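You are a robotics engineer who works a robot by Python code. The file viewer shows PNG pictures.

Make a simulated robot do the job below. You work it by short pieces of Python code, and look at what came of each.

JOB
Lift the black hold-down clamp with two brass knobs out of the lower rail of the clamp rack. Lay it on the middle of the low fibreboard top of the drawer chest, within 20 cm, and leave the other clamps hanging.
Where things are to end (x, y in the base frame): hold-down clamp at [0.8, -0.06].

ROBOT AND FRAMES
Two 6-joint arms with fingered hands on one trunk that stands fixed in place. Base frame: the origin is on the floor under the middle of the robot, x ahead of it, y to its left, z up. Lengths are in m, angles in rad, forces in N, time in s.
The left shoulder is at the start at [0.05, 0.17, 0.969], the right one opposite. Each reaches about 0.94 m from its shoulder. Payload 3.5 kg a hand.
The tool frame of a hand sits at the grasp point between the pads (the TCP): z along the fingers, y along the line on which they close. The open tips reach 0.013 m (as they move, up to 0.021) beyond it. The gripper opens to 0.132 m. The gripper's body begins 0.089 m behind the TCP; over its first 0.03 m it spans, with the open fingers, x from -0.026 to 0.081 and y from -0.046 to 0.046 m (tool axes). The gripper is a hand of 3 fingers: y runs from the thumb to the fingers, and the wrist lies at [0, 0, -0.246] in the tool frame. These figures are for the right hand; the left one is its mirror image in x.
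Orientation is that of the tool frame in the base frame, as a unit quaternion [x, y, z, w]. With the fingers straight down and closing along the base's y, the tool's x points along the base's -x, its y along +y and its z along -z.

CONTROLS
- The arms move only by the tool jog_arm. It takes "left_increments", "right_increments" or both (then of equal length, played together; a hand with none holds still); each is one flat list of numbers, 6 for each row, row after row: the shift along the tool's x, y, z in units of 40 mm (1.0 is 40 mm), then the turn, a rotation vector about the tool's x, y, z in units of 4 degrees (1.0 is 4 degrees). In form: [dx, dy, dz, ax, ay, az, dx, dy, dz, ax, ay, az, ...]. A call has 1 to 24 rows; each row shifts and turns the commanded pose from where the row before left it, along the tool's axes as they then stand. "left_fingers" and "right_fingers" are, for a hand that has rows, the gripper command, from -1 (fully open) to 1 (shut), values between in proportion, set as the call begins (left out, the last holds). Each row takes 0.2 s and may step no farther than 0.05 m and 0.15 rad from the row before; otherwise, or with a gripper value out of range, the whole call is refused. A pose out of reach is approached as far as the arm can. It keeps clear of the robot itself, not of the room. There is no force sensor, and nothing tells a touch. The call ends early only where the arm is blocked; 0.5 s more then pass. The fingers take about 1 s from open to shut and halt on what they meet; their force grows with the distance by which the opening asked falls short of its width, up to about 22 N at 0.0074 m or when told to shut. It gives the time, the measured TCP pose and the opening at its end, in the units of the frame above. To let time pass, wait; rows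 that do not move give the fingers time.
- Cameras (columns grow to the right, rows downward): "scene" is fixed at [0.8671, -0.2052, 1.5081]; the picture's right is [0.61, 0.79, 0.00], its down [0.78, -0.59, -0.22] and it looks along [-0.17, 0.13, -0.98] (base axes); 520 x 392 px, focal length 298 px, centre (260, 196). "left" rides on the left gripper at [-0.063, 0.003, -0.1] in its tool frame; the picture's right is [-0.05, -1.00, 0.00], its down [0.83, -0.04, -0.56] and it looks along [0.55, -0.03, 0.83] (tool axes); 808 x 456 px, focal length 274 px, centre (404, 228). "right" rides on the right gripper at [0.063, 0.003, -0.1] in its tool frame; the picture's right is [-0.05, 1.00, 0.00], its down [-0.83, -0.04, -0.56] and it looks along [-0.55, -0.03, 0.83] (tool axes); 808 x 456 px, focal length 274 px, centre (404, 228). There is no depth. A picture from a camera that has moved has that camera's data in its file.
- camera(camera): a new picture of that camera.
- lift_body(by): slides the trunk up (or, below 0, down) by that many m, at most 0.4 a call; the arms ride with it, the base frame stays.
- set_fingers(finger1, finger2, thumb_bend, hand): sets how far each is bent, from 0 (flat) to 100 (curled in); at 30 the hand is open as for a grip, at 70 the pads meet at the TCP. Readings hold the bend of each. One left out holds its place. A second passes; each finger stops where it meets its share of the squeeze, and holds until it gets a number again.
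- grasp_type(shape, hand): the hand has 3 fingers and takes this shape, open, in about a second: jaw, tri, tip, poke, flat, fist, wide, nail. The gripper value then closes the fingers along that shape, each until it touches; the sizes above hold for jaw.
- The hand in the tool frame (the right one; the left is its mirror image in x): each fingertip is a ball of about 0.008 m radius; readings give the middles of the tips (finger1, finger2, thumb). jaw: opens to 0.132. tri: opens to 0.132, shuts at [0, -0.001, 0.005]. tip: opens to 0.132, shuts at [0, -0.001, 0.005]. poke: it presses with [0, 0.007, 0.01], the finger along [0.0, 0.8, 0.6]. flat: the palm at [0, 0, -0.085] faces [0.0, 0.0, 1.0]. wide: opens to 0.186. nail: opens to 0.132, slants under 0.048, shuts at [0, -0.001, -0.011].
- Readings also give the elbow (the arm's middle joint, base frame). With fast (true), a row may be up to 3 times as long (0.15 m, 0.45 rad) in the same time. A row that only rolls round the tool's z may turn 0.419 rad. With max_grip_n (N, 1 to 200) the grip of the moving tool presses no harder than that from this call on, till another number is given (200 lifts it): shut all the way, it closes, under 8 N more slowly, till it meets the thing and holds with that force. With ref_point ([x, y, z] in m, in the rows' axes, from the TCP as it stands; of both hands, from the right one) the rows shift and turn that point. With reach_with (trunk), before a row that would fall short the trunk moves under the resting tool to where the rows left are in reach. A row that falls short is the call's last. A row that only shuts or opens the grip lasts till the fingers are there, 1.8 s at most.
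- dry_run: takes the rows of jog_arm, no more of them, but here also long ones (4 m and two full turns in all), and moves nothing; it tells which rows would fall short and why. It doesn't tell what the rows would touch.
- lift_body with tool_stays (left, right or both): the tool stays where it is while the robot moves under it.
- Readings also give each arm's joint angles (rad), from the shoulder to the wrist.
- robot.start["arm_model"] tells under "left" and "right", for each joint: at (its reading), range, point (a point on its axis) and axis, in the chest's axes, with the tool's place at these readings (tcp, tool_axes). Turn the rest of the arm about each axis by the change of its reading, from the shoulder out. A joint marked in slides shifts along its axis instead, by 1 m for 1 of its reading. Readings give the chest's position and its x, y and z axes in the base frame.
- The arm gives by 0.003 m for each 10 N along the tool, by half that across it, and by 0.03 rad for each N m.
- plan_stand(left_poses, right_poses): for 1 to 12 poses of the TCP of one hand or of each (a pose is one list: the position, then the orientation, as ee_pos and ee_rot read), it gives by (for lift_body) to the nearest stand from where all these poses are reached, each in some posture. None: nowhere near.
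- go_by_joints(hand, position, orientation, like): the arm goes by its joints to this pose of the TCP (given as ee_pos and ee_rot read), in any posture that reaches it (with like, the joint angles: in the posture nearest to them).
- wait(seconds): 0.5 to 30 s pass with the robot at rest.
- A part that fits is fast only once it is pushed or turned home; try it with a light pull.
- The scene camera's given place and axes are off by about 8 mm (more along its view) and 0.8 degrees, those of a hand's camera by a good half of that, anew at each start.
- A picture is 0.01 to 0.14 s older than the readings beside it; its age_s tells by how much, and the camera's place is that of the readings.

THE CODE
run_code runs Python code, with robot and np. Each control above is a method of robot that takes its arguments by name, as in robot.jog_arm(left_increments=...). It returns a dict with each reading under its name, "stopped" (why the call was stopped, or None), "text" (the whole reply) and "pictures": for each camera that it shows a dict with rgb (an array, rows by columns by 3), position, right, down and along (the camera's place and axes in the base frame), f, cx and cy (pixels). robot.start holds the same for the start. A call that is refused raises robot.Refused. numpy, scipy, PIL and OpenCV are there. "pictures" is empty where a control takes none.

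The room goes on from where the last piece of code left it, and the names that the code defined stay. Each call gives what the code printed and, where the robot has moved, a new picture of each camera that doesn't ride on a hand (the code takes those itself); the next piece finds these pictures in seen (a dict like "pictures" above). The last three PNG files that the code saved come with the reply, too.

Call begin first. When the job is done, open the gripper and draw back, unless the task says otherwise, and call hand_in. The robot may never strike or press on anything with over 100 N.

Request:
begin()

```text
The code runs in /workdir/runs/start0.
clock: 0.0
left_ee_pos: [0.3762, 0.4323, 0.5564]
left_ee_rot: [-0.001, 1.0, 0.0, -0.001]
left_opening: 0.1318
left_shape: jaw
left_bend: [30.0, 30.0, 30.0]
left_fingertips: [[-0.0125, 0.0735, 0.0051], [0.012, 0.074, 0.0054], [0.0002, -0.075, 0.0043]]
left_joint angles: [0.675, 1.196, 0.0, 0.03, 0.0, -1.196, 0.895]
left_elbow: [0.3026, 0.3754, 0.8425]
right_ee_pos: [0.4899, -0.2319, 0.6238]
right_ee_rot: [0.0, 1.0, 0.0, 0.0]
right_opening: 0.132
right_shape: jaw
right_bend: [30.0, 30.0, 30.0]
right_fingertips: [[0.012, 0.0735, 0.005], [-0.0124, 0.0744, 0.0048], [-0.0003, -0.0747, 0.0045]]
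right_joint angles: [0.14, 1.354, 0.0, 0.035, 0.0, -1.354, -1.71]
right_elbow: [0.3919, -0.2198, 0.8955]
trunk travel left (down, up): [-0.454, 0.256]
chest position: [0.0003, 0.0009, 0.9676]
chest axes: [[1.0, 0.0004, 0.0001], [-0.0004, 1.0, -0.0002], [-0.0001, 0.0002, 1.0]]
at 0 s; pictures: scene
```

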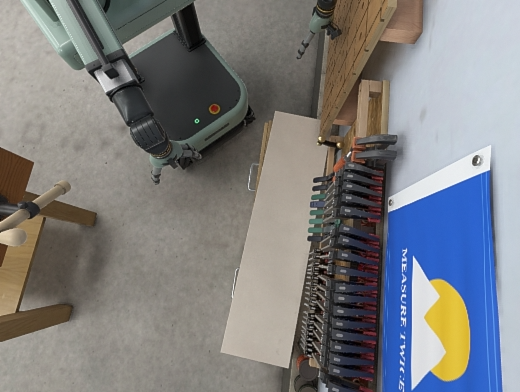

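```python
from PIL import Image
import cv2, json
def save(p,name,s=1,crop=None):
    im=Image.fromarray(p['rgb'])
    if crop: im=im.crop(crop)
    if s!=1: im=im.resize((int(im.width*s),int(im.height*s)),Image.BICUBIC)
    im.save(name)
print(robot.start.keys())
print(json.dumps(robot.start['arm_model'],default=str))
sc=robot.start['pictures']['scene']
save(sc,'scene.png',3)
L=robot.camera(camera='left'); R=robot.camera(camera='right')
save(L['pictures']['left'],'l.png',1.5); save(R['pictures']['right'],'r.png',1.5)
print(R['text'])
print({k:v for k,v in R['pictures']['right'].items() if k!='rgb'})
```

```text
dict_keys(['stopped', 'text', 'clock', 'left_ee_pos', 'left_ee_rot', 'left_opening', 'left_shape', 'left_bend', 'left_fingertips', 'left_joint angles', 'left_elbow', 'right_ee_pos', 'right_ee_rot', 'right_opening', 'right_shape', 'right_bend', 'right_fingertips', 'right_joint angles', 'right_elbow', 'trunk travel left (down, up)', 'chest position', 'chest axes', 'pictures', 'arm_model'])
{"left": {"at": [0.67527, 1.19573, 0.0, 0.02967, 0.0, -1.1959, 0.89553], "range": [[-1.8675, 1.8675], [0.66323, 2.40855], [0.0, 0.0], [0.0, 0.27925], [-2.86234, 2.86234], [-2.00713, 2.00713], [-3.00197, 3.00197]], "point": [[0.0501, 0.1698, -0.1293], [0.0501, 0.1698, 0.0007], [0.268, 0.3443, -0.1091], [0.3041, 0.3732, -0.1273], [0.3041, 0.3732, -0.1273], [0.3768, 0.4314, -0.164], [0.3767, 0.4314, -0.229]], "axis": [[0.0001, -0.0002, 1.0], [0.6251, -0.7806, -0.0002], [0.0, 0.0, 0.0], [0.7263, 0.5817, -0.3662], [-0.7263, -0.5817, 0.3662], [0.6251, -0.7806, -0.0003], [0.0002, -0.0003, 1.0]], "slides": [false, false, false, true, false, false, false], "tcp": [0.3767, 0.4315, -0.4103], "tool_axes": [[-1.0, 0.0, 0.0002], [0.0, 1.0, 0.0003], [-0.0002, 0.0003, -1.0]]}, "right": {"at": [0.1391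, 1.35385, 0.0, 0.03421, -0.00017, -1.35385, -1.71025], "range": [[-1.8675, 1.8675], [0.66323, 2.40855], [0.0, 0.0], [0.0, 0.27925], [-2.86234, 2.86234], [-2.00713, 2.00713], [-3.00197, 3.00197]], "point": [[0.0501, -0.1702, -0.1293], [0.0501, -0.1702, 0.0007], [0.3402, -0.2108, -0.0639], [0.3927, -0.2182, -0.0756], [0.3927, -0.2182, -0.0756], [0.4894, -0.2317, -0.0972], [0.4894, -0.2317, -0.1622]], "axis": [[-0.0001, 0.0002, -1.0], [-0.1386, -0.9903, -0.0002], [0.0, 0.0, 0.0], [0.9671, -0.1353, -0.2154], [0.9671, -0.1353, -0.2154], [-0.1386, -0.9904, -0.0001], [-0.0001, 0.0001, -1.0]], "slides": [false, false, false, true, false, false, false], "tcp": [0.4894, -0.2317, -0.3435], "tool_axes": [[-1.0, -0.0004, 0.0001], [-0.0004, 1.0, 0.0001], [-0.0001, 0.0001, -1.0]]}}
taken
{'position': array([ 0.4268, -0.2273,  0.7241]), 'right': array([ 0.0521,  0.9986, -0.0018]), 'down': array([ 0.8307, -0.0423,  0.5551]), 'along': array([ 0.5542, -0.0304, -0.8318]), 'f': 274.1, 'cx': 404.0, 'cy': 228.0, 'age_s': 0.024}
at 0 s; pictures: scene.png, l.png, r.png
```

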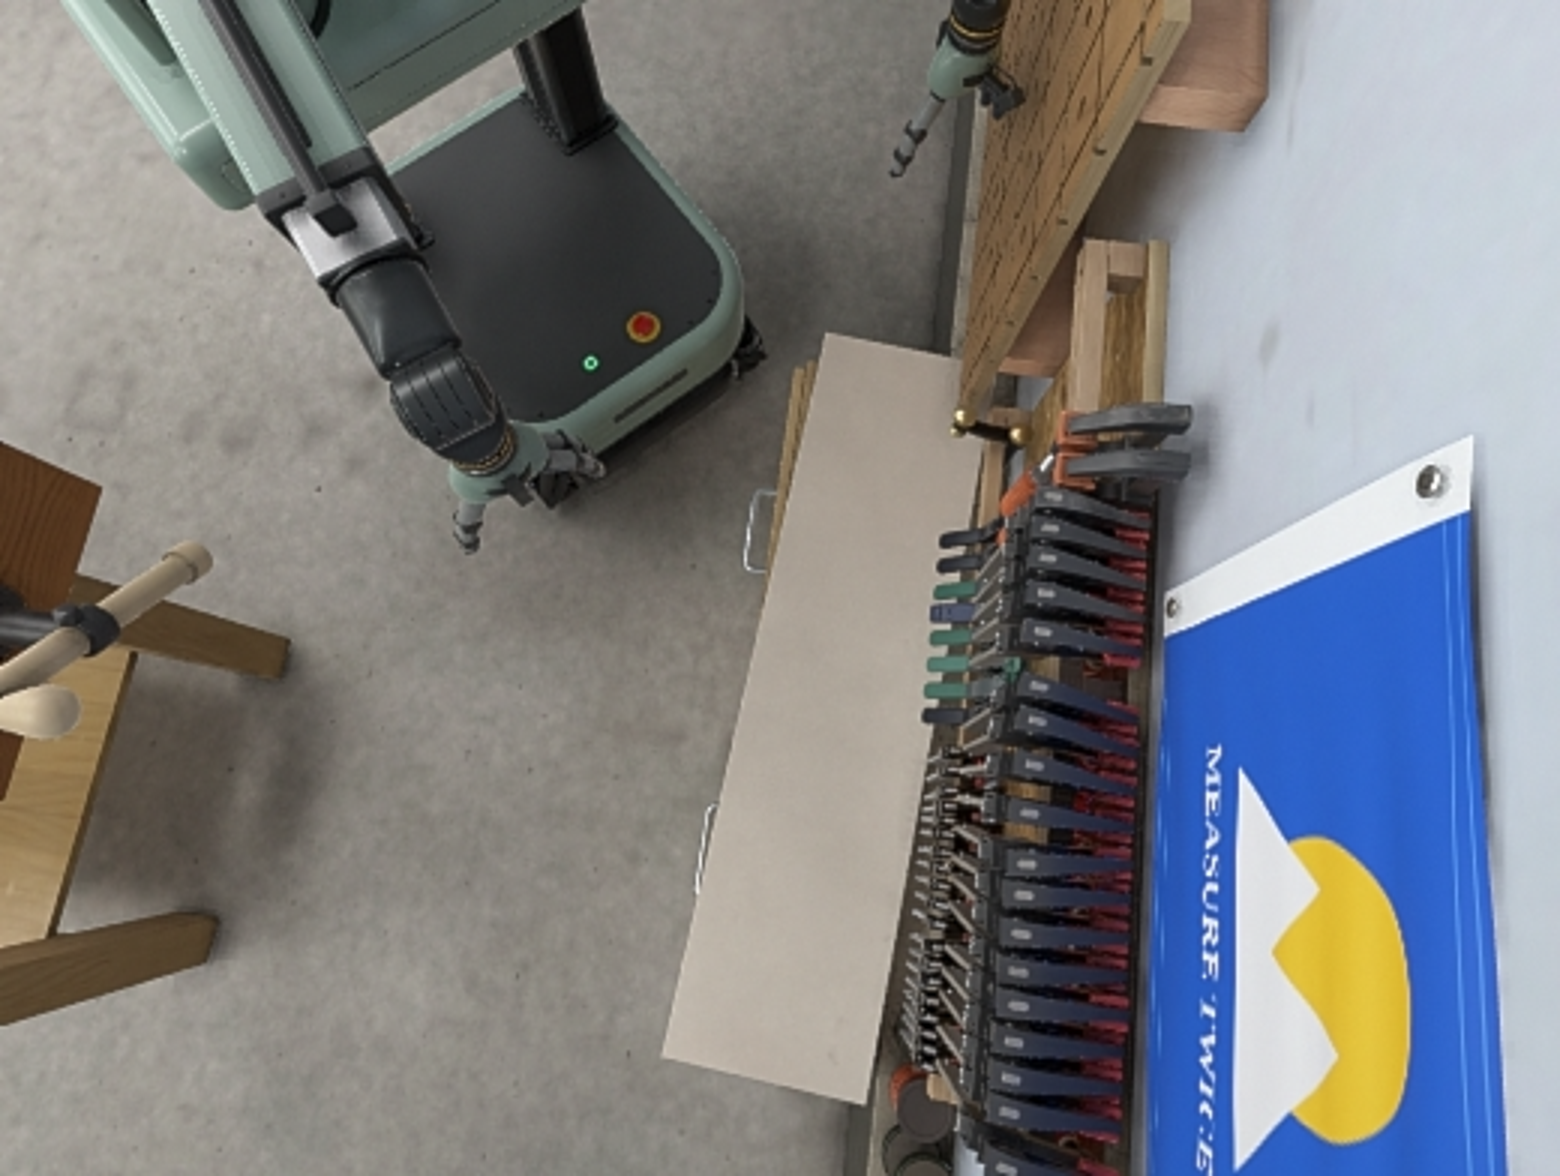

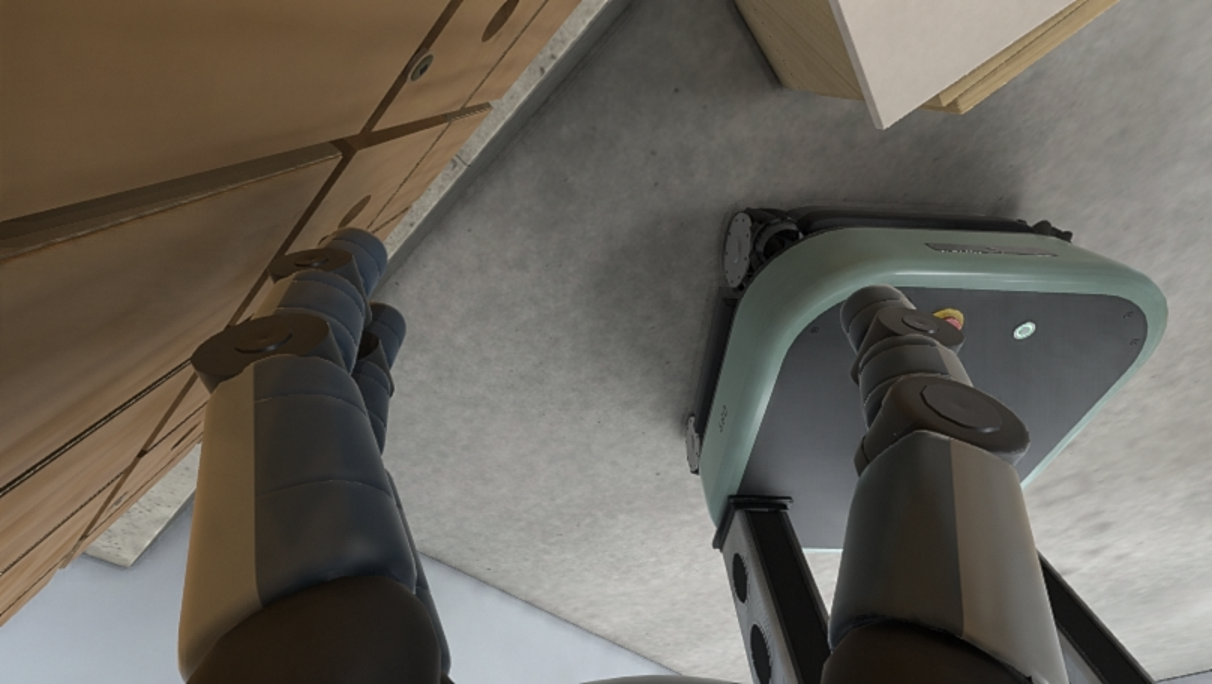

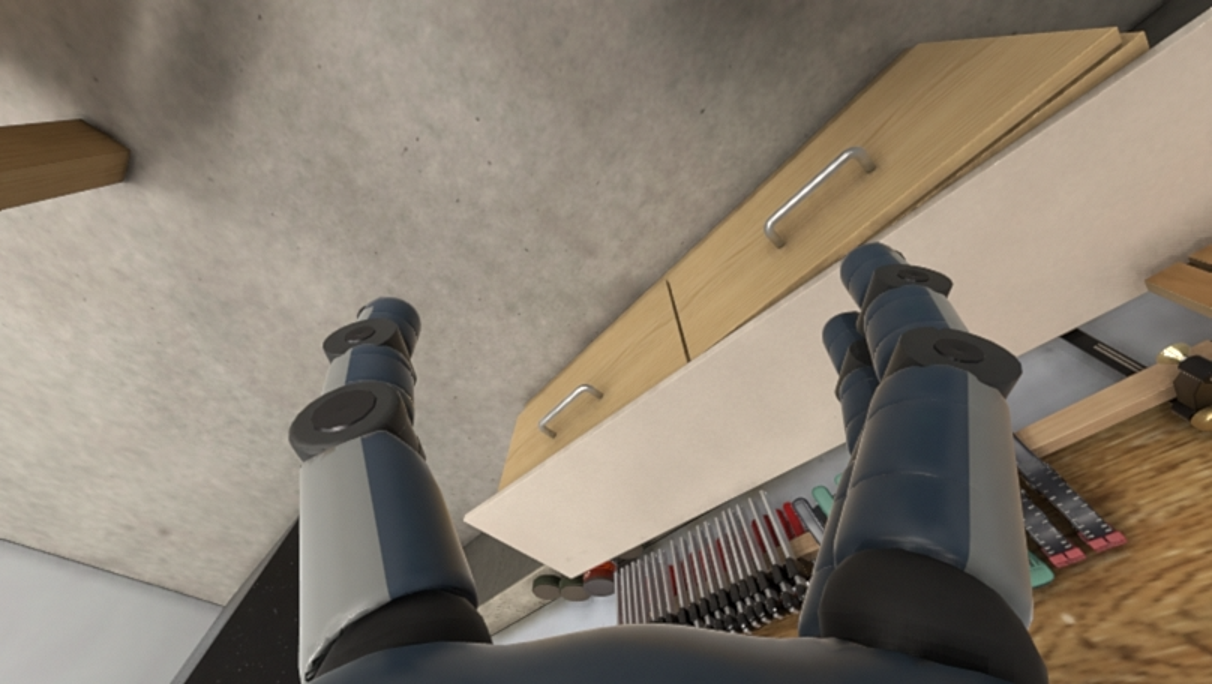

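```python
from scipy.spatial.transform import Rotation as Rot
np.set_printoptions(precision=4,suppress=True)
def ray(p,u,v):
    d=np.array(p['along'])+np.array(p['right'])*(u-p['cx'])/p['f']+np.array(p['down'])*(v-p['cy'])/p['f']
    return np.array(p['position']),d/np.linalg.norm(d)
def tri(*obs):
    A=np.zeros((3,3));b=np.zeros(3);rs=[]
    for p,u,v in obs:
        o,d=ray(p,u,v);M=np.eye(3)-np.outer(d,d);A+=M;b+=M@o;rs.append((o,M))
    x=np.linalg.solve(A,b)
    return x,np.array([np.linalg.norm(M@(x-o)) for o,M in rs])
def onz(p,u,v,z):
    o,d=ray(p,u,v);return o+d*(z-o[2])/d[2]
def proj(p,x):
    d=np.array(x)-np.array(p['position']);z=d@p['along']
    return np.array([p['cx']+p['f']*(d@p['right'])/z,p['cy']+p['f']*(d@p['down'])/z])
l0=L['pictures']['left'];r0=R['pictures']['right']
print(tri((sc,827/3,333/3),(l0,883/1.5,128/1.5)))
print(tri((sc,663/3,1056/3),(r0,465/1.5,520/1.5)))
print(tri((sc,866/3,1104/3),(r0,570/1.5,577/1.5)))
print('knob',tri((sc,960/3,420/3),(r0,1172/1.5,353/1.5)))
print('knob',tri((sc,1018/3,436/3),(r0,1205/1.5,418/1.5)))
save(sc,'a.png',10,(295,105,405,195))
save(r0,'b.png',6,(648,140,808,400))
```

```text
(array([0.4096, 0.2361, 0.3348]), array([0.0064, 0.0064]))
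(array([ 1.0377, -0.5041,  0.3215]), array([0.0095, 0.0095]))
(array([ 1.2273, -0.3442,  0.3224]), array([0.0059, 0.0059]))
knob (array([0.6496, 0.2501, 0.4387]), array([0.0077, 0.0077]))
knob (array([0.71  , 0.2892, 0.4589]), array([0.0024, 0.0024]))
at 0 s; pictures: a.png, b.png
```

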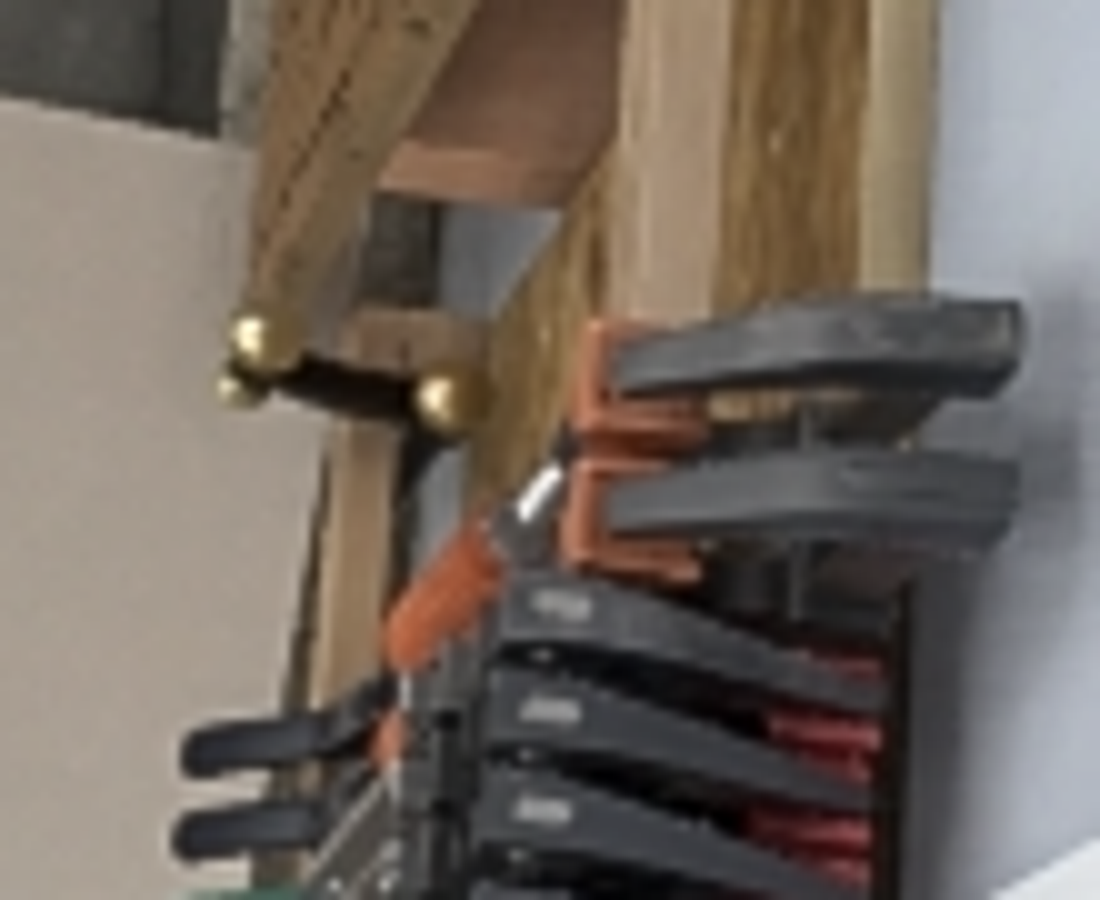

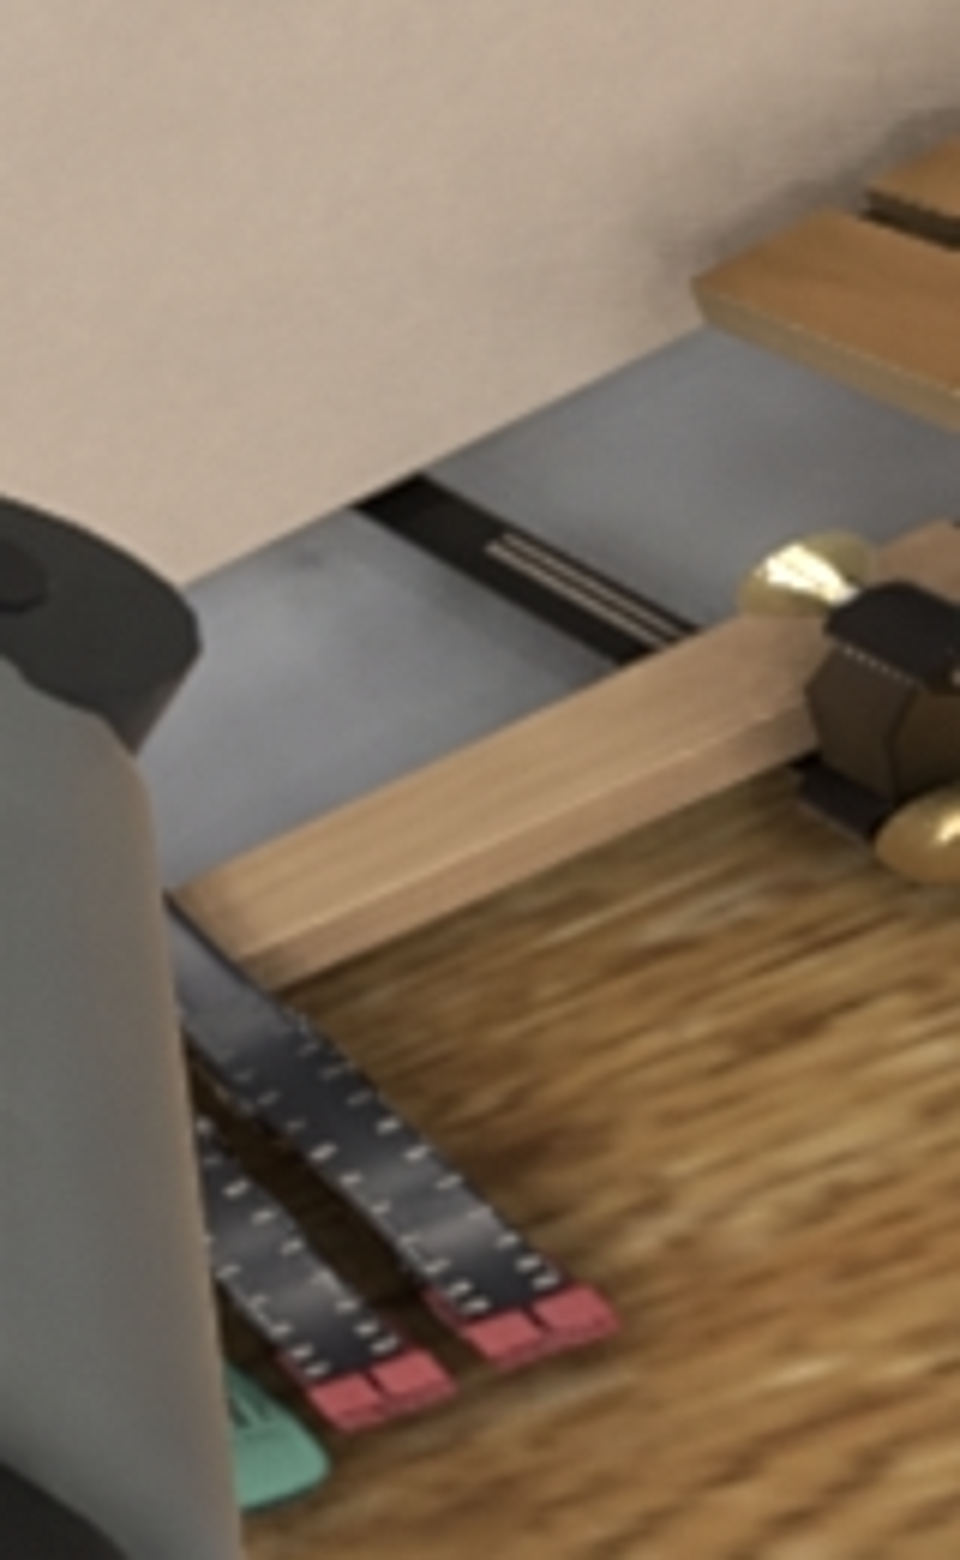

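```python
A_=np.array([0.647,-0.762,0]);A_/=np.linalg.norm(A_);N_=np.array([-A_[1],A_[0],0]);Z_=np.array([0,0,1.])
Wm=np.column_stack([A_,N_,Z_])   # wall frame: s (right), d (into wall), z
def W(s,d,z): return Wm@np.array([s,d,z])
def w(p): return Wm.T@np.array(p)
st=robot.start
def upd(r):
    global st
    if 'right_ee_pos' in r: st=r
    return r
def pose(h): return np.array(st[h+'_ee_pos']),Rot.from_quat(st[h+'_ee_rot'])
def ori(pitch,yaw=0,roll=0):
    # tool z into the wall, x up; pitch>0 down, yaw>0 to the left, roll about tool z
    R0=Rot.from_matrix(np.column_stack([Z_,A_,N_]))
    return Rot.from_rotvec(Z_*np.radians(yaw))*Rot.from_rotvec(-A_*np.radians(pitch))*R0*Rot.from_rotvec([0,0,np.radians(roll)])
def rows(p0,R0,p1,R1,step=0.025,astep=0.08):
    rv=(R0.inv()*R1).as_rotvec()
    n=int(max(1,np.ceil(np.linalg.norm(p1-p0)/step),np.ceil(np.linalg.norm(rv)/astep)))
    out=[];Rc=R0
    for i in range(n):
        out.append(list(Rc.inv().apply((p1-p0)/n)/0.04)+list(rv/n/np.radians(4)))
        Rc=Rc*Rot.from_rotvec(rv/n)
    return out
def flat(rs): return [float(x) for r in rs for x in r]
def show(h):
    p,R=pose(h);print(h,'wall',w(p),'base',p,'z',w(R.apply([0,0,1])),'x',w(R.apply([1,0,0])),'open',st[h+'_opening'],'bend',st[h+'_bend'],'q',st[h+'_joint angles'],'chest',st['chest position'][2],'stopped',st['stopped'])
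def move(h,p1,R1=None,step=0.025,astep=0.08,**kw):
    p0,R0=pose(h)
    if R1 is None:R1=R0
    rs=rows(p0,R0,np.array(p1),R1,step,astep)
    for i in range(0,len(rs),24):
        r=upd(robot.jog_arm(**{h+'_increments':flat(rs[i:i+24])},**kw))
        if r['stopped']: print(r['text']);break
    show(h);return r
def dry(h,wps):
    p0,R0=pose(h);rs=[]
    for p1,R1 in wps:
        rs+=rows(p0,R0,np.array(p1),R1,10,10);p0,R0=np.array(p1),R1
    print(robot.dry_run(**{h+'_increments':flat(rs)})['text'])
AM=robot.start['arm_model']
def fk(h,q,cz):
    m=AM[h];R=Rot.identity();t=np.zeros(3);pts=[]
    for i in range(7):
        ax=np.array(m['axis'][i]);pt=np.array(m['point'][i]);dq=q[i]-m['at'][i]
        pts.append(R.apply(pt)+t+[0,0,cz])
        if m['slides'][i]: t=t+R.apply(ax*dq)
        else:
            Ri=Rot.from_rotvec(ax*dq);t=t+R.apply(pt-Ri.apply(pt));R=R*Ri
    return R.apply(m['tcp'])+t+[0,0,cz],R*Rot.from_matrix(np.array(m['tool_axes']).T),pts
from scipy.optimize import least_squares
def ik(h,p,R,cz,q0):
    idx=[0,1,3,4,5,6]
    def f(x):
        q=np.zeros(7);q[idx]=x;pp,RR,_=fk(h,q,cz)
        return np.r_[pp-p,0.3*(RR.inv()*R).as_rotvec()]
    s=least_squares(f,np.array(q0)[idx]);q=np.zeros(7);q[idx]=s.x
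    rg=np.array(AM[h]['range']);ok=bool(np.all(q>=rg[:,0]-1e-6)&np.all(q<=rg[:,1]+1e-6))
    return q,ok and s.cost<1e-8
def snap(h,name=None,s=1.5):
    p=robot.camera(camera=h)['pictures'][h]
    if name: save(p,name,s)
    return p
show('right');show('left')
for x in [(0.4096,0.2361,0.33),(1.0377,-0.5041,0.32),(1.2273,-0.3442,0.32),(0.6496,0.2501,0.4387),(0.71,0.2892,0.4589),(0.8,-0.06,0.33)]: print(w(x))
print('shoulders',w([0.05,0.17,0.969]),w([0.05,-0.17,0.969]))
for pit in (20,30,40,50):
  for z in (0.55,0.65):
    print(pit,z,ik('right',W(0.30,0.48,z),ori(pit),0.968,[-0.4,1.2,0,0.05,0,0.3,1.5]))
```

```text
right wall [0.4939 0.2233 0.6238] base [ 0.4899 -0.2319  0.6238] z [ 0.  0. -1.] x [-0.6472 -0.7623  0.    ] open 0.132 bend [30.0, 30.0, 30.0] q [0.14, 1.354, 0.0, 0.035, 0.0, -1.354, -1.71] chest 0.9676 stopped None
left wall [-0.086   0.5666  0.5564] base [0.3762 0.4323 0.5564] z [-0.0013 -0.0015 -1.    ] x [-0.6457 -0.7636  0.002 ] open 0.1318 bend [30.0, 30.0, 30.0] q [0.675, 1.196, 0.0, 0.03, 0.0, -1.196, 0.895] chest 0.9676 stopped None
[0.0851 0.465  0.33  ]
[1.0559 0.4647 0.32  ]
[1.0567 0.7128 0.32  ]
[0.2298 0.6571 0.4387]
[0.2391 0.7284 0.4589]
[0.5635 0.571  0.33  ]
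shoulders [-0.0972  0.1481  0.969 ] [ 0.162  -0.0719  0.969 ]
20 0.55 (array([-0.2978,  0.8067,  0.    ,  0.0633, -0.8144,  0.5354,  2.1635]), np.True_)
20 0.65 (array([-0.2979,  0.9793,  0.    ,  0.0003, -1.082 ,  0.4336,  2.4651]), np.True_)
30 0.55 (array([-0.3175,  0.8912,  0.    ,  0.0501, -1.2315,  0.3532,  2.5807]), np.True_)
30 0.65 (array([-0.3176,  1.0798,  0.    , -0.0054, -1.7609,  0.3385,  3.1419]), False)
40 0.55 (array([-0.3411,  0.9805,  0.    ,  0.0477,  1.1085, -0.3085,  0.2423]), np.True_)
40 0.65 (array([-0.3412,  1.1795,  0.    ,  0.0003,  0.7022, -0.4341,  0.6766]), np.True_)
50 0.55 (array([-0.367 ,  1.067 ,  0.    ,  0.0563,  0.5118, -0.4485,  0.8399]), np.True_)
50 0.65 (array([-0.3671,  1.2688,  0.    ,  0.0169,  0.3677, -0.6316,  1.007 ]), np.True_)
at 0 s; pictures: none, as the robot has not moved
```

```python
p=W(0.33,0.42,0.62);R1=ori(50)
q,ok=ik('right',p,R1,0.968,[-0.3,1.2,0,0.05,0.3,-0.5,1.0]);print(q,ok)
p=W(0.33,0.47,0.62)
q,ok=ik('right',p,R1,0.968,[-0.3,1.2,0,0.05,0.3,-0.5,1.0]);print(q,ok)
# first roll in place
p0,R0=pose('right')
print(robot.dry_run(right_increments=[0,0,0,0,0,30.0])['text'])
r=upd(robot.jog_arm(right_increments=[0,0,0,0,0,-5.0]));show('right')
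```

```text
[-0.2378  1.1662  0.     -0.0137  0.5432 -0.5927  0.7384] False
[-0.2915  1.206   0.      0.0283  0.4711 -0.6033  0.85  ] True
every row is in reach
right fingertips at the last pose, as now bent (base frame): [[0.559, -0.258, 0.62], [0.547, -0.279, 0.62], [0.424, -0.194, 0.621]]
right wall [0.4937 0.2231 0.6235] base [ 0.4896 -0.2319  0.6235] z [ 0.  0. -1.] x [-0.3506 -0.9365  0.    ] open 0.132 bend [30.0, 30.0, 30.0] q [0.138, 1.353, 0.0, 0.035, 0.0, -1.353, -2.058] chest 0.9676 stopped None
at 1 s; pictures: scene
```

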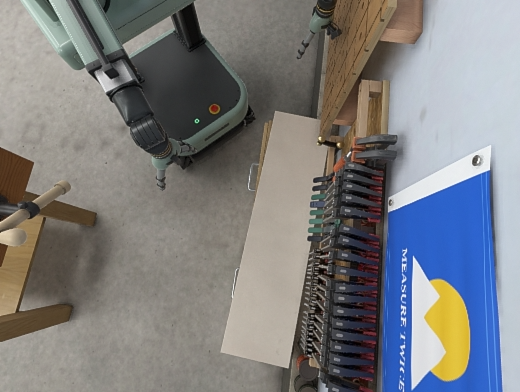

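```python
p0,_=pose('right')
move('right',p0,ori(90),astep=0.14)
move('right',W(0.33,0.47,0.62),ori(50),step=0.03)
r1=snap('right','r.png',2)
```

```text
right wall [0.4937 0.2231 0.624 ] base [ 0.4896 -0.232   0.624 ] z [ 0.0012 -0.0026 -1.    ] x [-0.0066  1.     -0.0026] open 0.132 bend [30.0, 30.0, 30.0] q [0.136, 1.354, 0.0, 0.035, -0.003, -1.354, 0.724] chest 0.9676 stopped None
right wall [0.3311 0.4711 0.6223] base [0.5734 0.0525 0.6223] z [-0.0013  0.6435 -0.7655] x [0.0024 0.7655 0.6435] open 0.132 bend [30.0, 30.0, 30.0] q [-0.286, 1.21, 0.0, 0.028, 0.48, -0.609, 0.843] chest 0.9676 stopped None
at 9 s; pictures: scene, r.png
```

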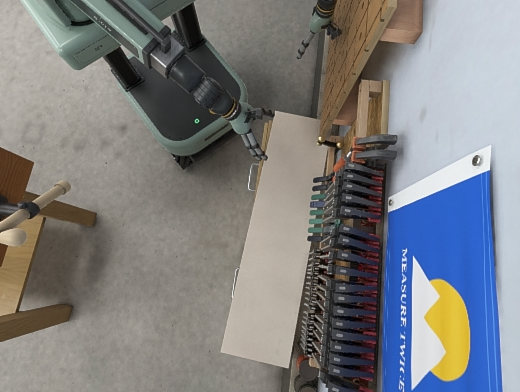

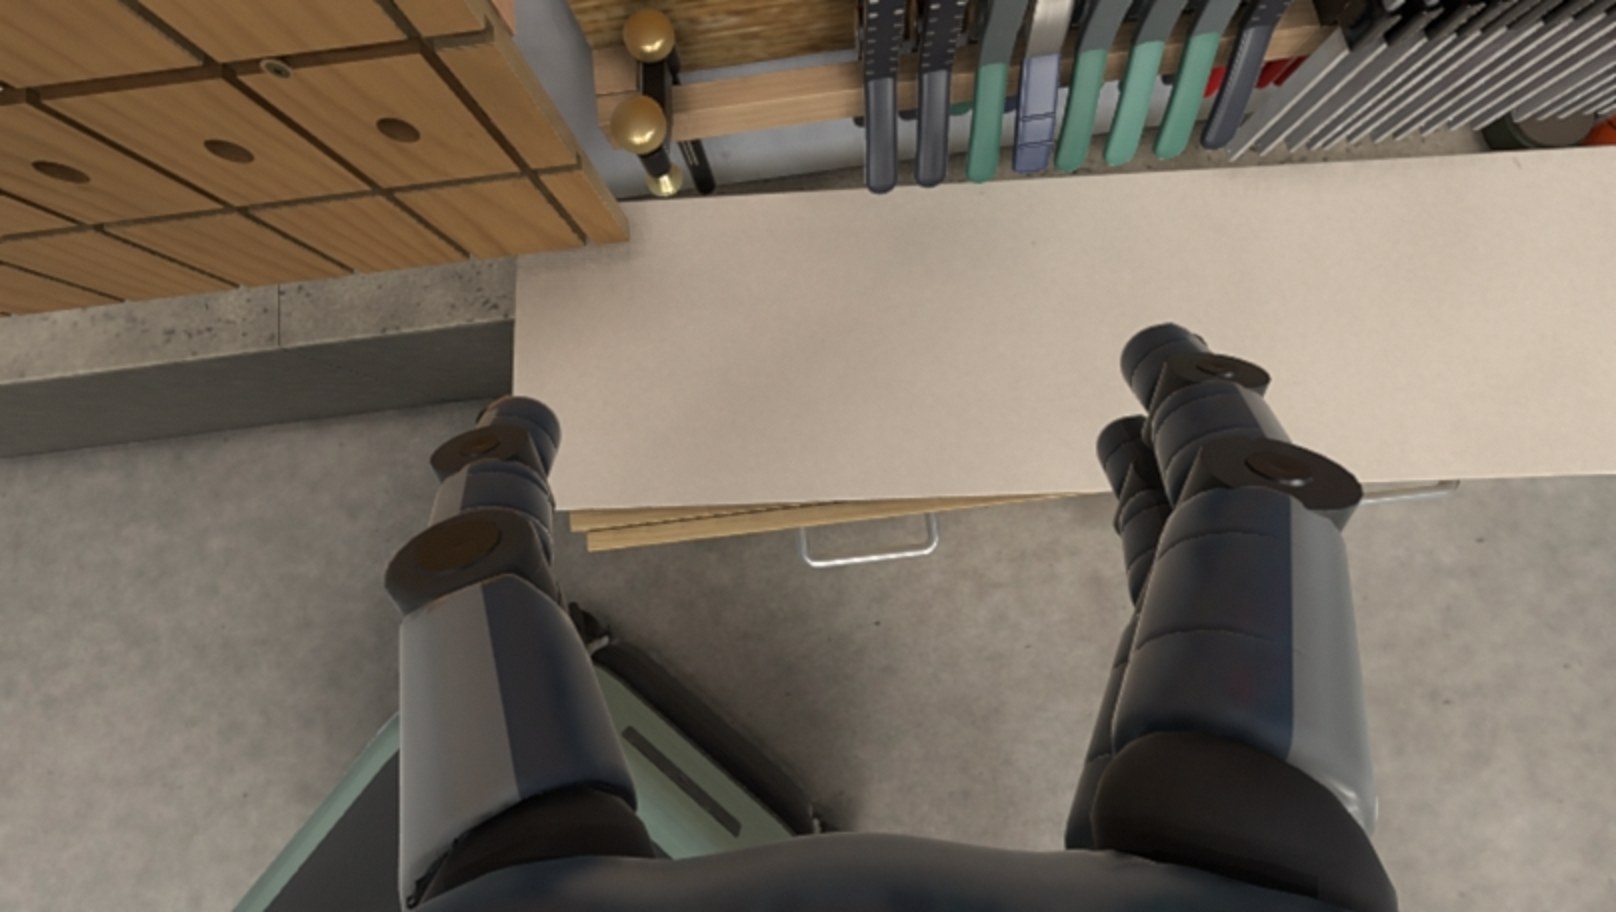

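```python
def T(*o):
    x,e=tri(*o);print(w(x),e);return w(x)
print('front knob');T((sc,295+26.5,105+34.5),(r1,638/2,124/2))
print('rear knob');T((sc,295+45,105+40),(r1,648/2,35/2))
print('foot');T((sc,295+23.5,105+38.5),(r1,665/2,180/2),(r0,648+808/6,140+575/6))
print('handle tip');T((sc,295+18.5,105+75.5),(r1,880/2,185/2))
print('panel corner');T((r1,628/2,240/2),(r0,648+692/6,140+283/6))
def pathcheck(h,wps,cz=None,n=6):
    cz=cz or st['chest position'][2]
    q=np.array(st[h+'_joint angles']);p0,R0=pose(h)
    for p1,R1 in wps:
        rv=(R0.inv()*R1).as_rotvec()
        for t in np.linspace(0,1,n+1)[1:]:
            q,ok=ik(h,p0+(p1-p0)*t,R0*Rot.from_rotvec(rv*t),cz,q);print(q,ok)
        p0,R0=p1,R1;print('-')
pathcheck('right',[(W(0.33,0.50,0.52),ori(10))])
```

```text
front knob
[0.2447 0.6546 0.4879] [0.0033 0.0033]
rear knob
[0.2409 0.7288 0.4627] [0.0042 0.0042]
foot
[0.2421 0.6522 0.442 ] [0.0035 0.0057 0.0028]
handle tip
[0.3763 0.6634 0.4083] [0.0002 0.0002]
panel corner
[0.1919 0.6616 0.3592] [0.0038 0.0038]
[-0.2739  1.1244  0.      0.0295  0.7402 -0.468   0.5839] True
[-0.2601  1.0356  0.      0.037   1.176  -0.3832  0.1471] True
[-0.2485  0.9499  0.      0.0511  1.691  -0.3943 -0.3692] True
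[-0.2397  0.8707  0.      0.0715  2.0737 -0.4888 -0.7523] True
[-0.2342  0.8     0.      0.0976  2.3025 -0.6223 -0.9797] True
[-0.2325  0.7392  0.      0.1287  2.442  -0.7678 -1.115 ] True
-
at 9 s; pictures: none, as the robot has not moved
```

```python
move('right',W(0.33,0.50,0.54),ori(12),step=0.015,astep=0.05)
r2=snap('right','r.png',2)
```

```text
right wall [0.3296 0.4977 0.5394] base [0.5927 0.0709 0.5394] z [ 0.0002  0.9774 -0.2114] x [-0.0048  0.2114  0.9774] open 0.132 bend [30.0, 30.0, 30.0] q [-0.234, 0.777, 0.0, 0.108, 2.389, -0.709, -1.065] chest 0.9676 stopped None
at 12 s; pictures: scene, r.png
```

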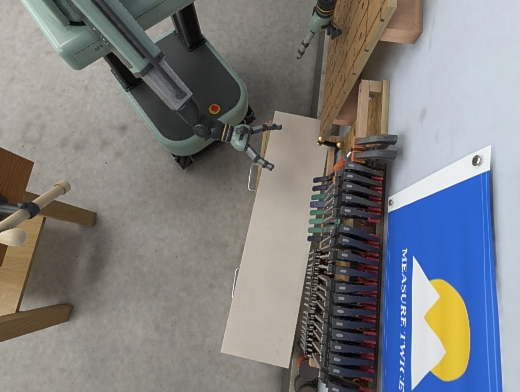

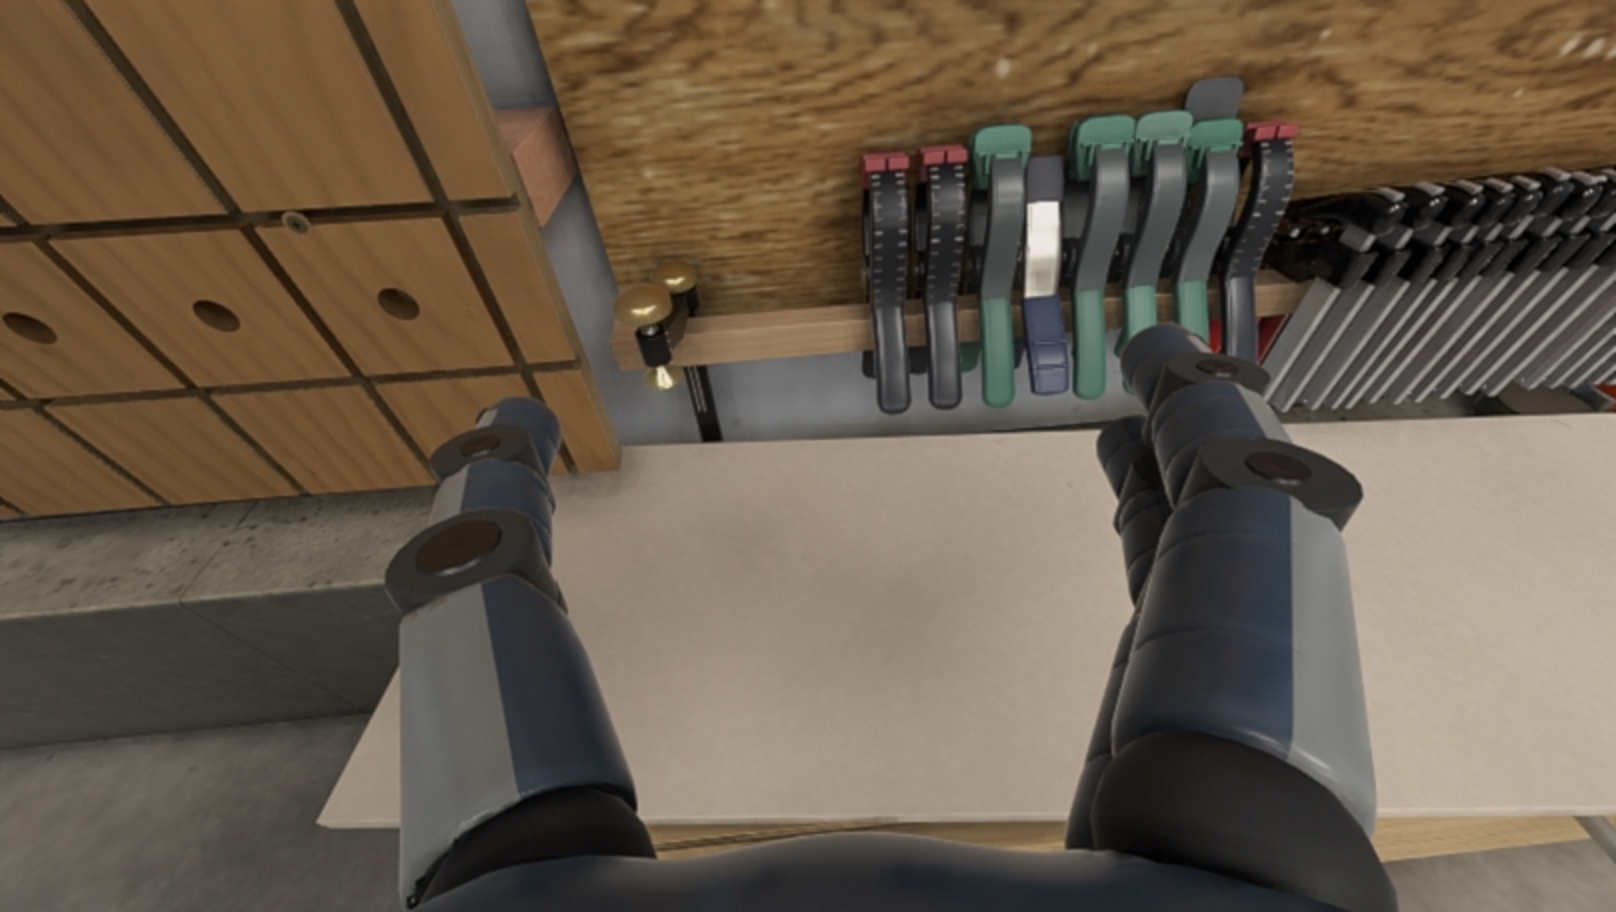

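```python
print('front knob');T((r2,643/2,304/2),(r1,638/2,124/2))
print('rear knob');T((r2,674/2,277/2),(r1,648/2,35/2))
print('foot');T((r2,661/2,379/2),(r1,665/2,180/2))
print('handle tip');T((r2,894/2,408/2),(r1,880/2,187/2))
print('panel corner');T((r1,628/2,240/2),(r2,619/2,468/2))
print('panel groove');T((r1,578/2,165/2),(r2,577/2,365/2))
print('screw');T((r1,276/2,68/2),(r2,295/2,222/2))
print('red');T((r2,885/2,162/2),(r0,648+540/6,140+1325/6))
pathcheck('right',[(W(0.37,0.58,0.52),ori(10,15))])
```

```text
front knob
[0.2469 0.6567 0.4833] [0.0005 0.0005]
rear knob
[0.2447 0.7299 0.4592] [0.0007 0.0007]
foot
[0.2462 0.6556 0.438 ] [0.0005 0.0005]
handle tip
[0.3774 0.6672 0.4   ] [0. 0.]
panel corner
[0.1972 0.6621 0.3613] [0.0009 0.0009]
panel groove
[0.197  0.6655 0.4424] [0.0005 0.0005]
screw
[0.1057 0.6562 0.5307] [0.0006 0.0006]
red
[0.3698 0.7139 0.5253] [0.0012 0.0012]
[-0.2094  0.7952  0.      0.125   2.2929 -0.7321 -0.995 ] True
[-0.1885  0.8149  0.      0.1432  2.2053 -0.7612 -0.9321] True
[-0.1703  0.834   0.      0.162   2.127  -0.7932 -0.8764] True
[-0.1545  0.8524  0.      0.1815  2.057  -0.8274 -0.8272] True
[-0.1407  0.8701  0.      0.2014  1.9946 -0.8634 -0.784 ] True
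[-0.1289  0.8871  0.      0.2219  1.9388 -0.9007 -0.7461] True
-
at 12 s; pictures: none, as the robot has not moved
```

```python
move('right',W(0.37,0.585,0.50),ori(8,20),step=0.015,astep=0.05)
r3=snap('right','r.png',2)
c=proj(r3,W(0.246,0.69,0.43));print(c)
save(r3,'a.png',7,(int(c[0]-80),int(c[1]-70),int(c[0]+80),int(c[1]+80)))
```

```text
right wall [0.3689 0.5859 0.5015] base [0.6854 0.098  0.5015] z [-0.3342  0.9328 -0.1351] x [-0.0426  0.1282  0.9908] open 0.132 bend [30.0, 30.0, 30.0] q [-0.11, 0.873, 0.0, 0.257, 1.899, -1.007, -0.747] chest 0.9676 stopped None
[325.1478 188.618 ]
at 14 s; pictures: scene, r.png, a.png
```

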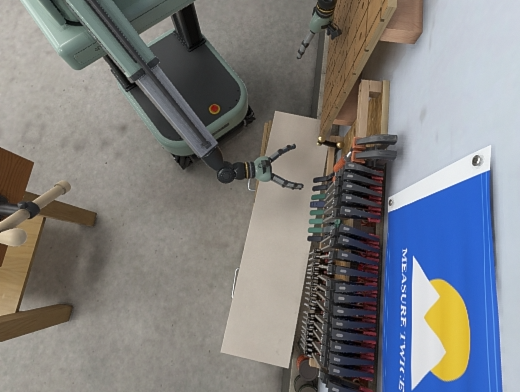

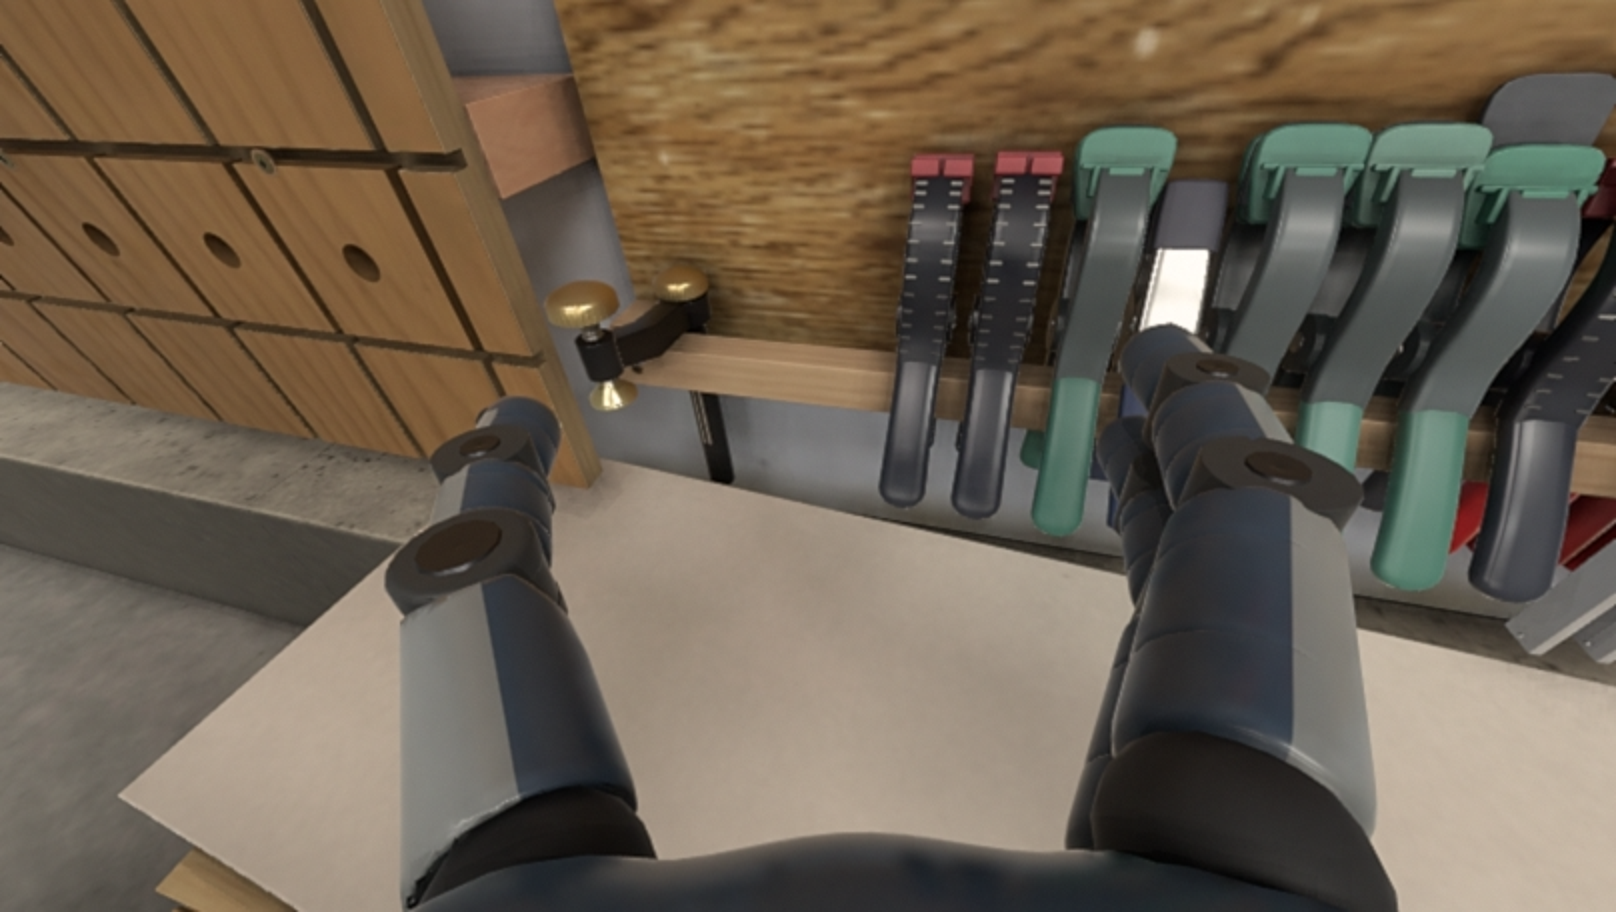

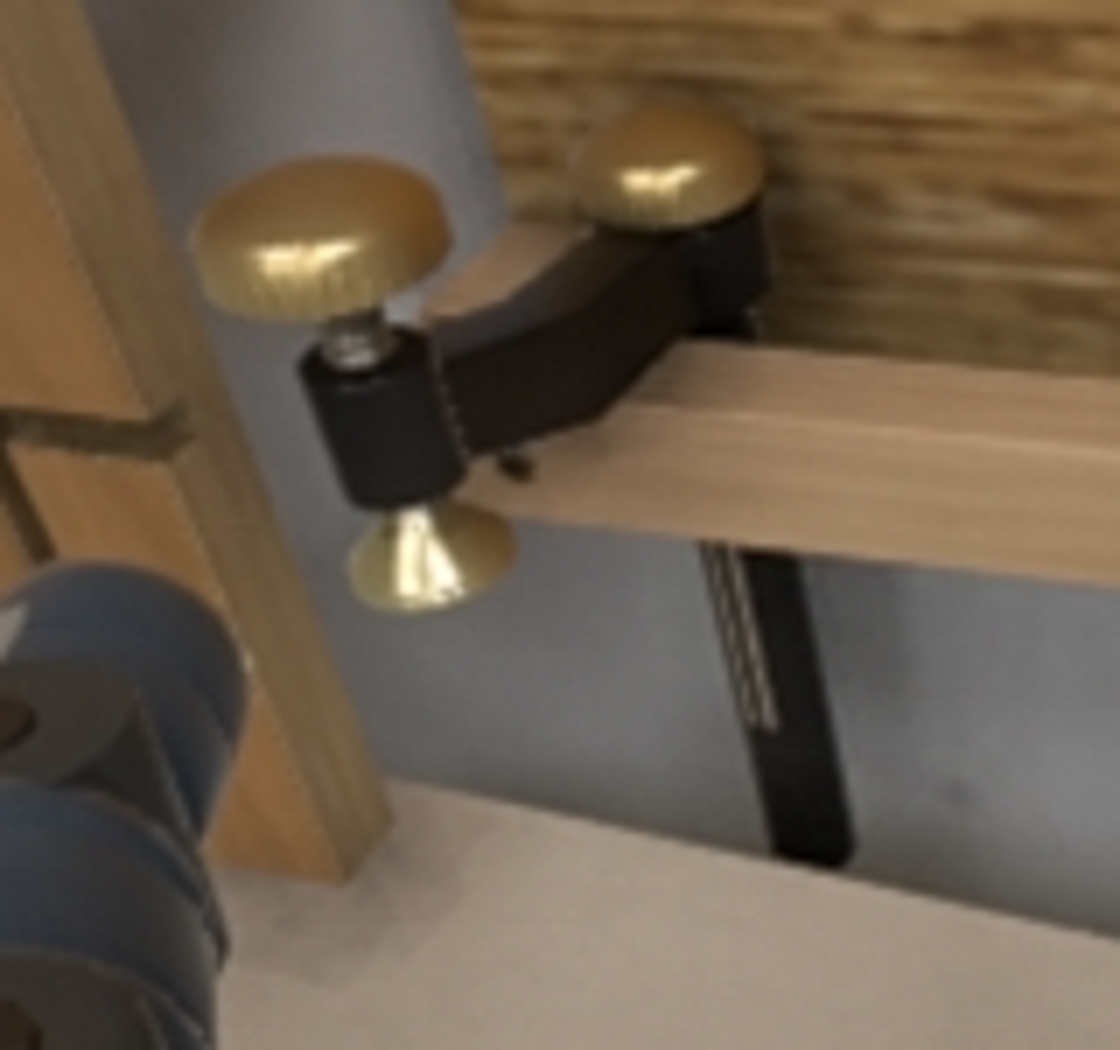

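```python
def onw(p,u,v,k,val):
    o,d=ray(p,u,v);o=w(o);d=w(d);return o+d*(val-o[k])/d[k]
ox,oy=int(c[0]-80),int(c[1]-70)
def C(u,v): return (ox+u/7-0.5,oy+v/7-0.5)
print('front knob');T((r2,643/2,304/2),(r1,638/2,124/2),(r3,*C(325,238)))
print('rear knob');T((r2,674/2,277/2),(r1,648/2,35/2),(r3,*C(670,165)))
print('foot');T((r2,661/2,379/2),(r1,665/2,180/2),(r3,*C(432,556)))
print('post end');T((r1,706/2,188/2),(r3,*C(815,855)))
print('panel corner');T((r1,628/2,240/2),(r2,619/2,468/2),(r3,*C(345,882)))
print('panel rear corner',onw(r3,*C(392,825),0,0.197))
for nm,uv,s in [('boss top',(360,350),.246),('boss bottom',(415,485),.246),('arm front top',(435,365),.252),('arm front bot',(468,455),.252),('arm bot 2',(595,418),.252),('arm bot 3',(680,340),.252),('arm top2',(560,315),.252),('arm top3',(660,245),.252),('rear boss bot',(735,300),.246),('post mid',(755,560),.246),('post end',(815,855),.246)]:
    print(nm,onw(r3,*C(*uv),0,s))
# rail edges with two views (lines along s)
def line2(o1,o2):
    M=[];b=[]
    for p,u,v in (o1,o2):
        o,d=ray(p,u,v);o=w(o)[1:];d=w(d)[1:];n=np.array([-d[1],d[0]]);M.append(n);b.append(n@o)
    return np.linalg.solve(M,b)
save(r1,'a.png',7,(280,0,440,125))
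save(r2,'b.png',7,(280,110,440,240))
save(sc,'scene.png',6,(290,50,440,200))
```

```text
front knob
[0.2466 0.6597 0.4821] [0.0004 0.0019 0.0022]
rear knob
[0.2449 0.7318 0.4589] [0.0007 0.0017 0.0021]
foot
[0.2462 0.6582 0.4378] [0.0019 0.002  0.0037]
post end
[0.2482 0.7244 0.3259] [0.0026 0.0026]
panel corner
[0.1955 0.6669 0.3575] [0.0028 0.0008 0.0033]
panel rear corner [0.197  0.6826 0.3606]
boss top [0.246  0.6623 0.4684]
boss bottom [0.246  0.6635 0.4488]
arm front top [0.252  0.667  0.4646]
arm front bot [0.252  0.6676 0.4517]
arm bot 2 [0.252  0.6936 0.4417]
arm bot 3 [0.252  0.7172 0.441 ]
arm top2 [0.252  0.6921 0.4581]
arm top3 [0.252  0.7176 0.4558]
rear boss bot [0.246  0.7427 0.4336]
post mid [0.246  0.7328 0.39  ]
post end [0.246  0.7315 0.3214]
at 14 s; pictures: a.png, b.png, scene.png
```

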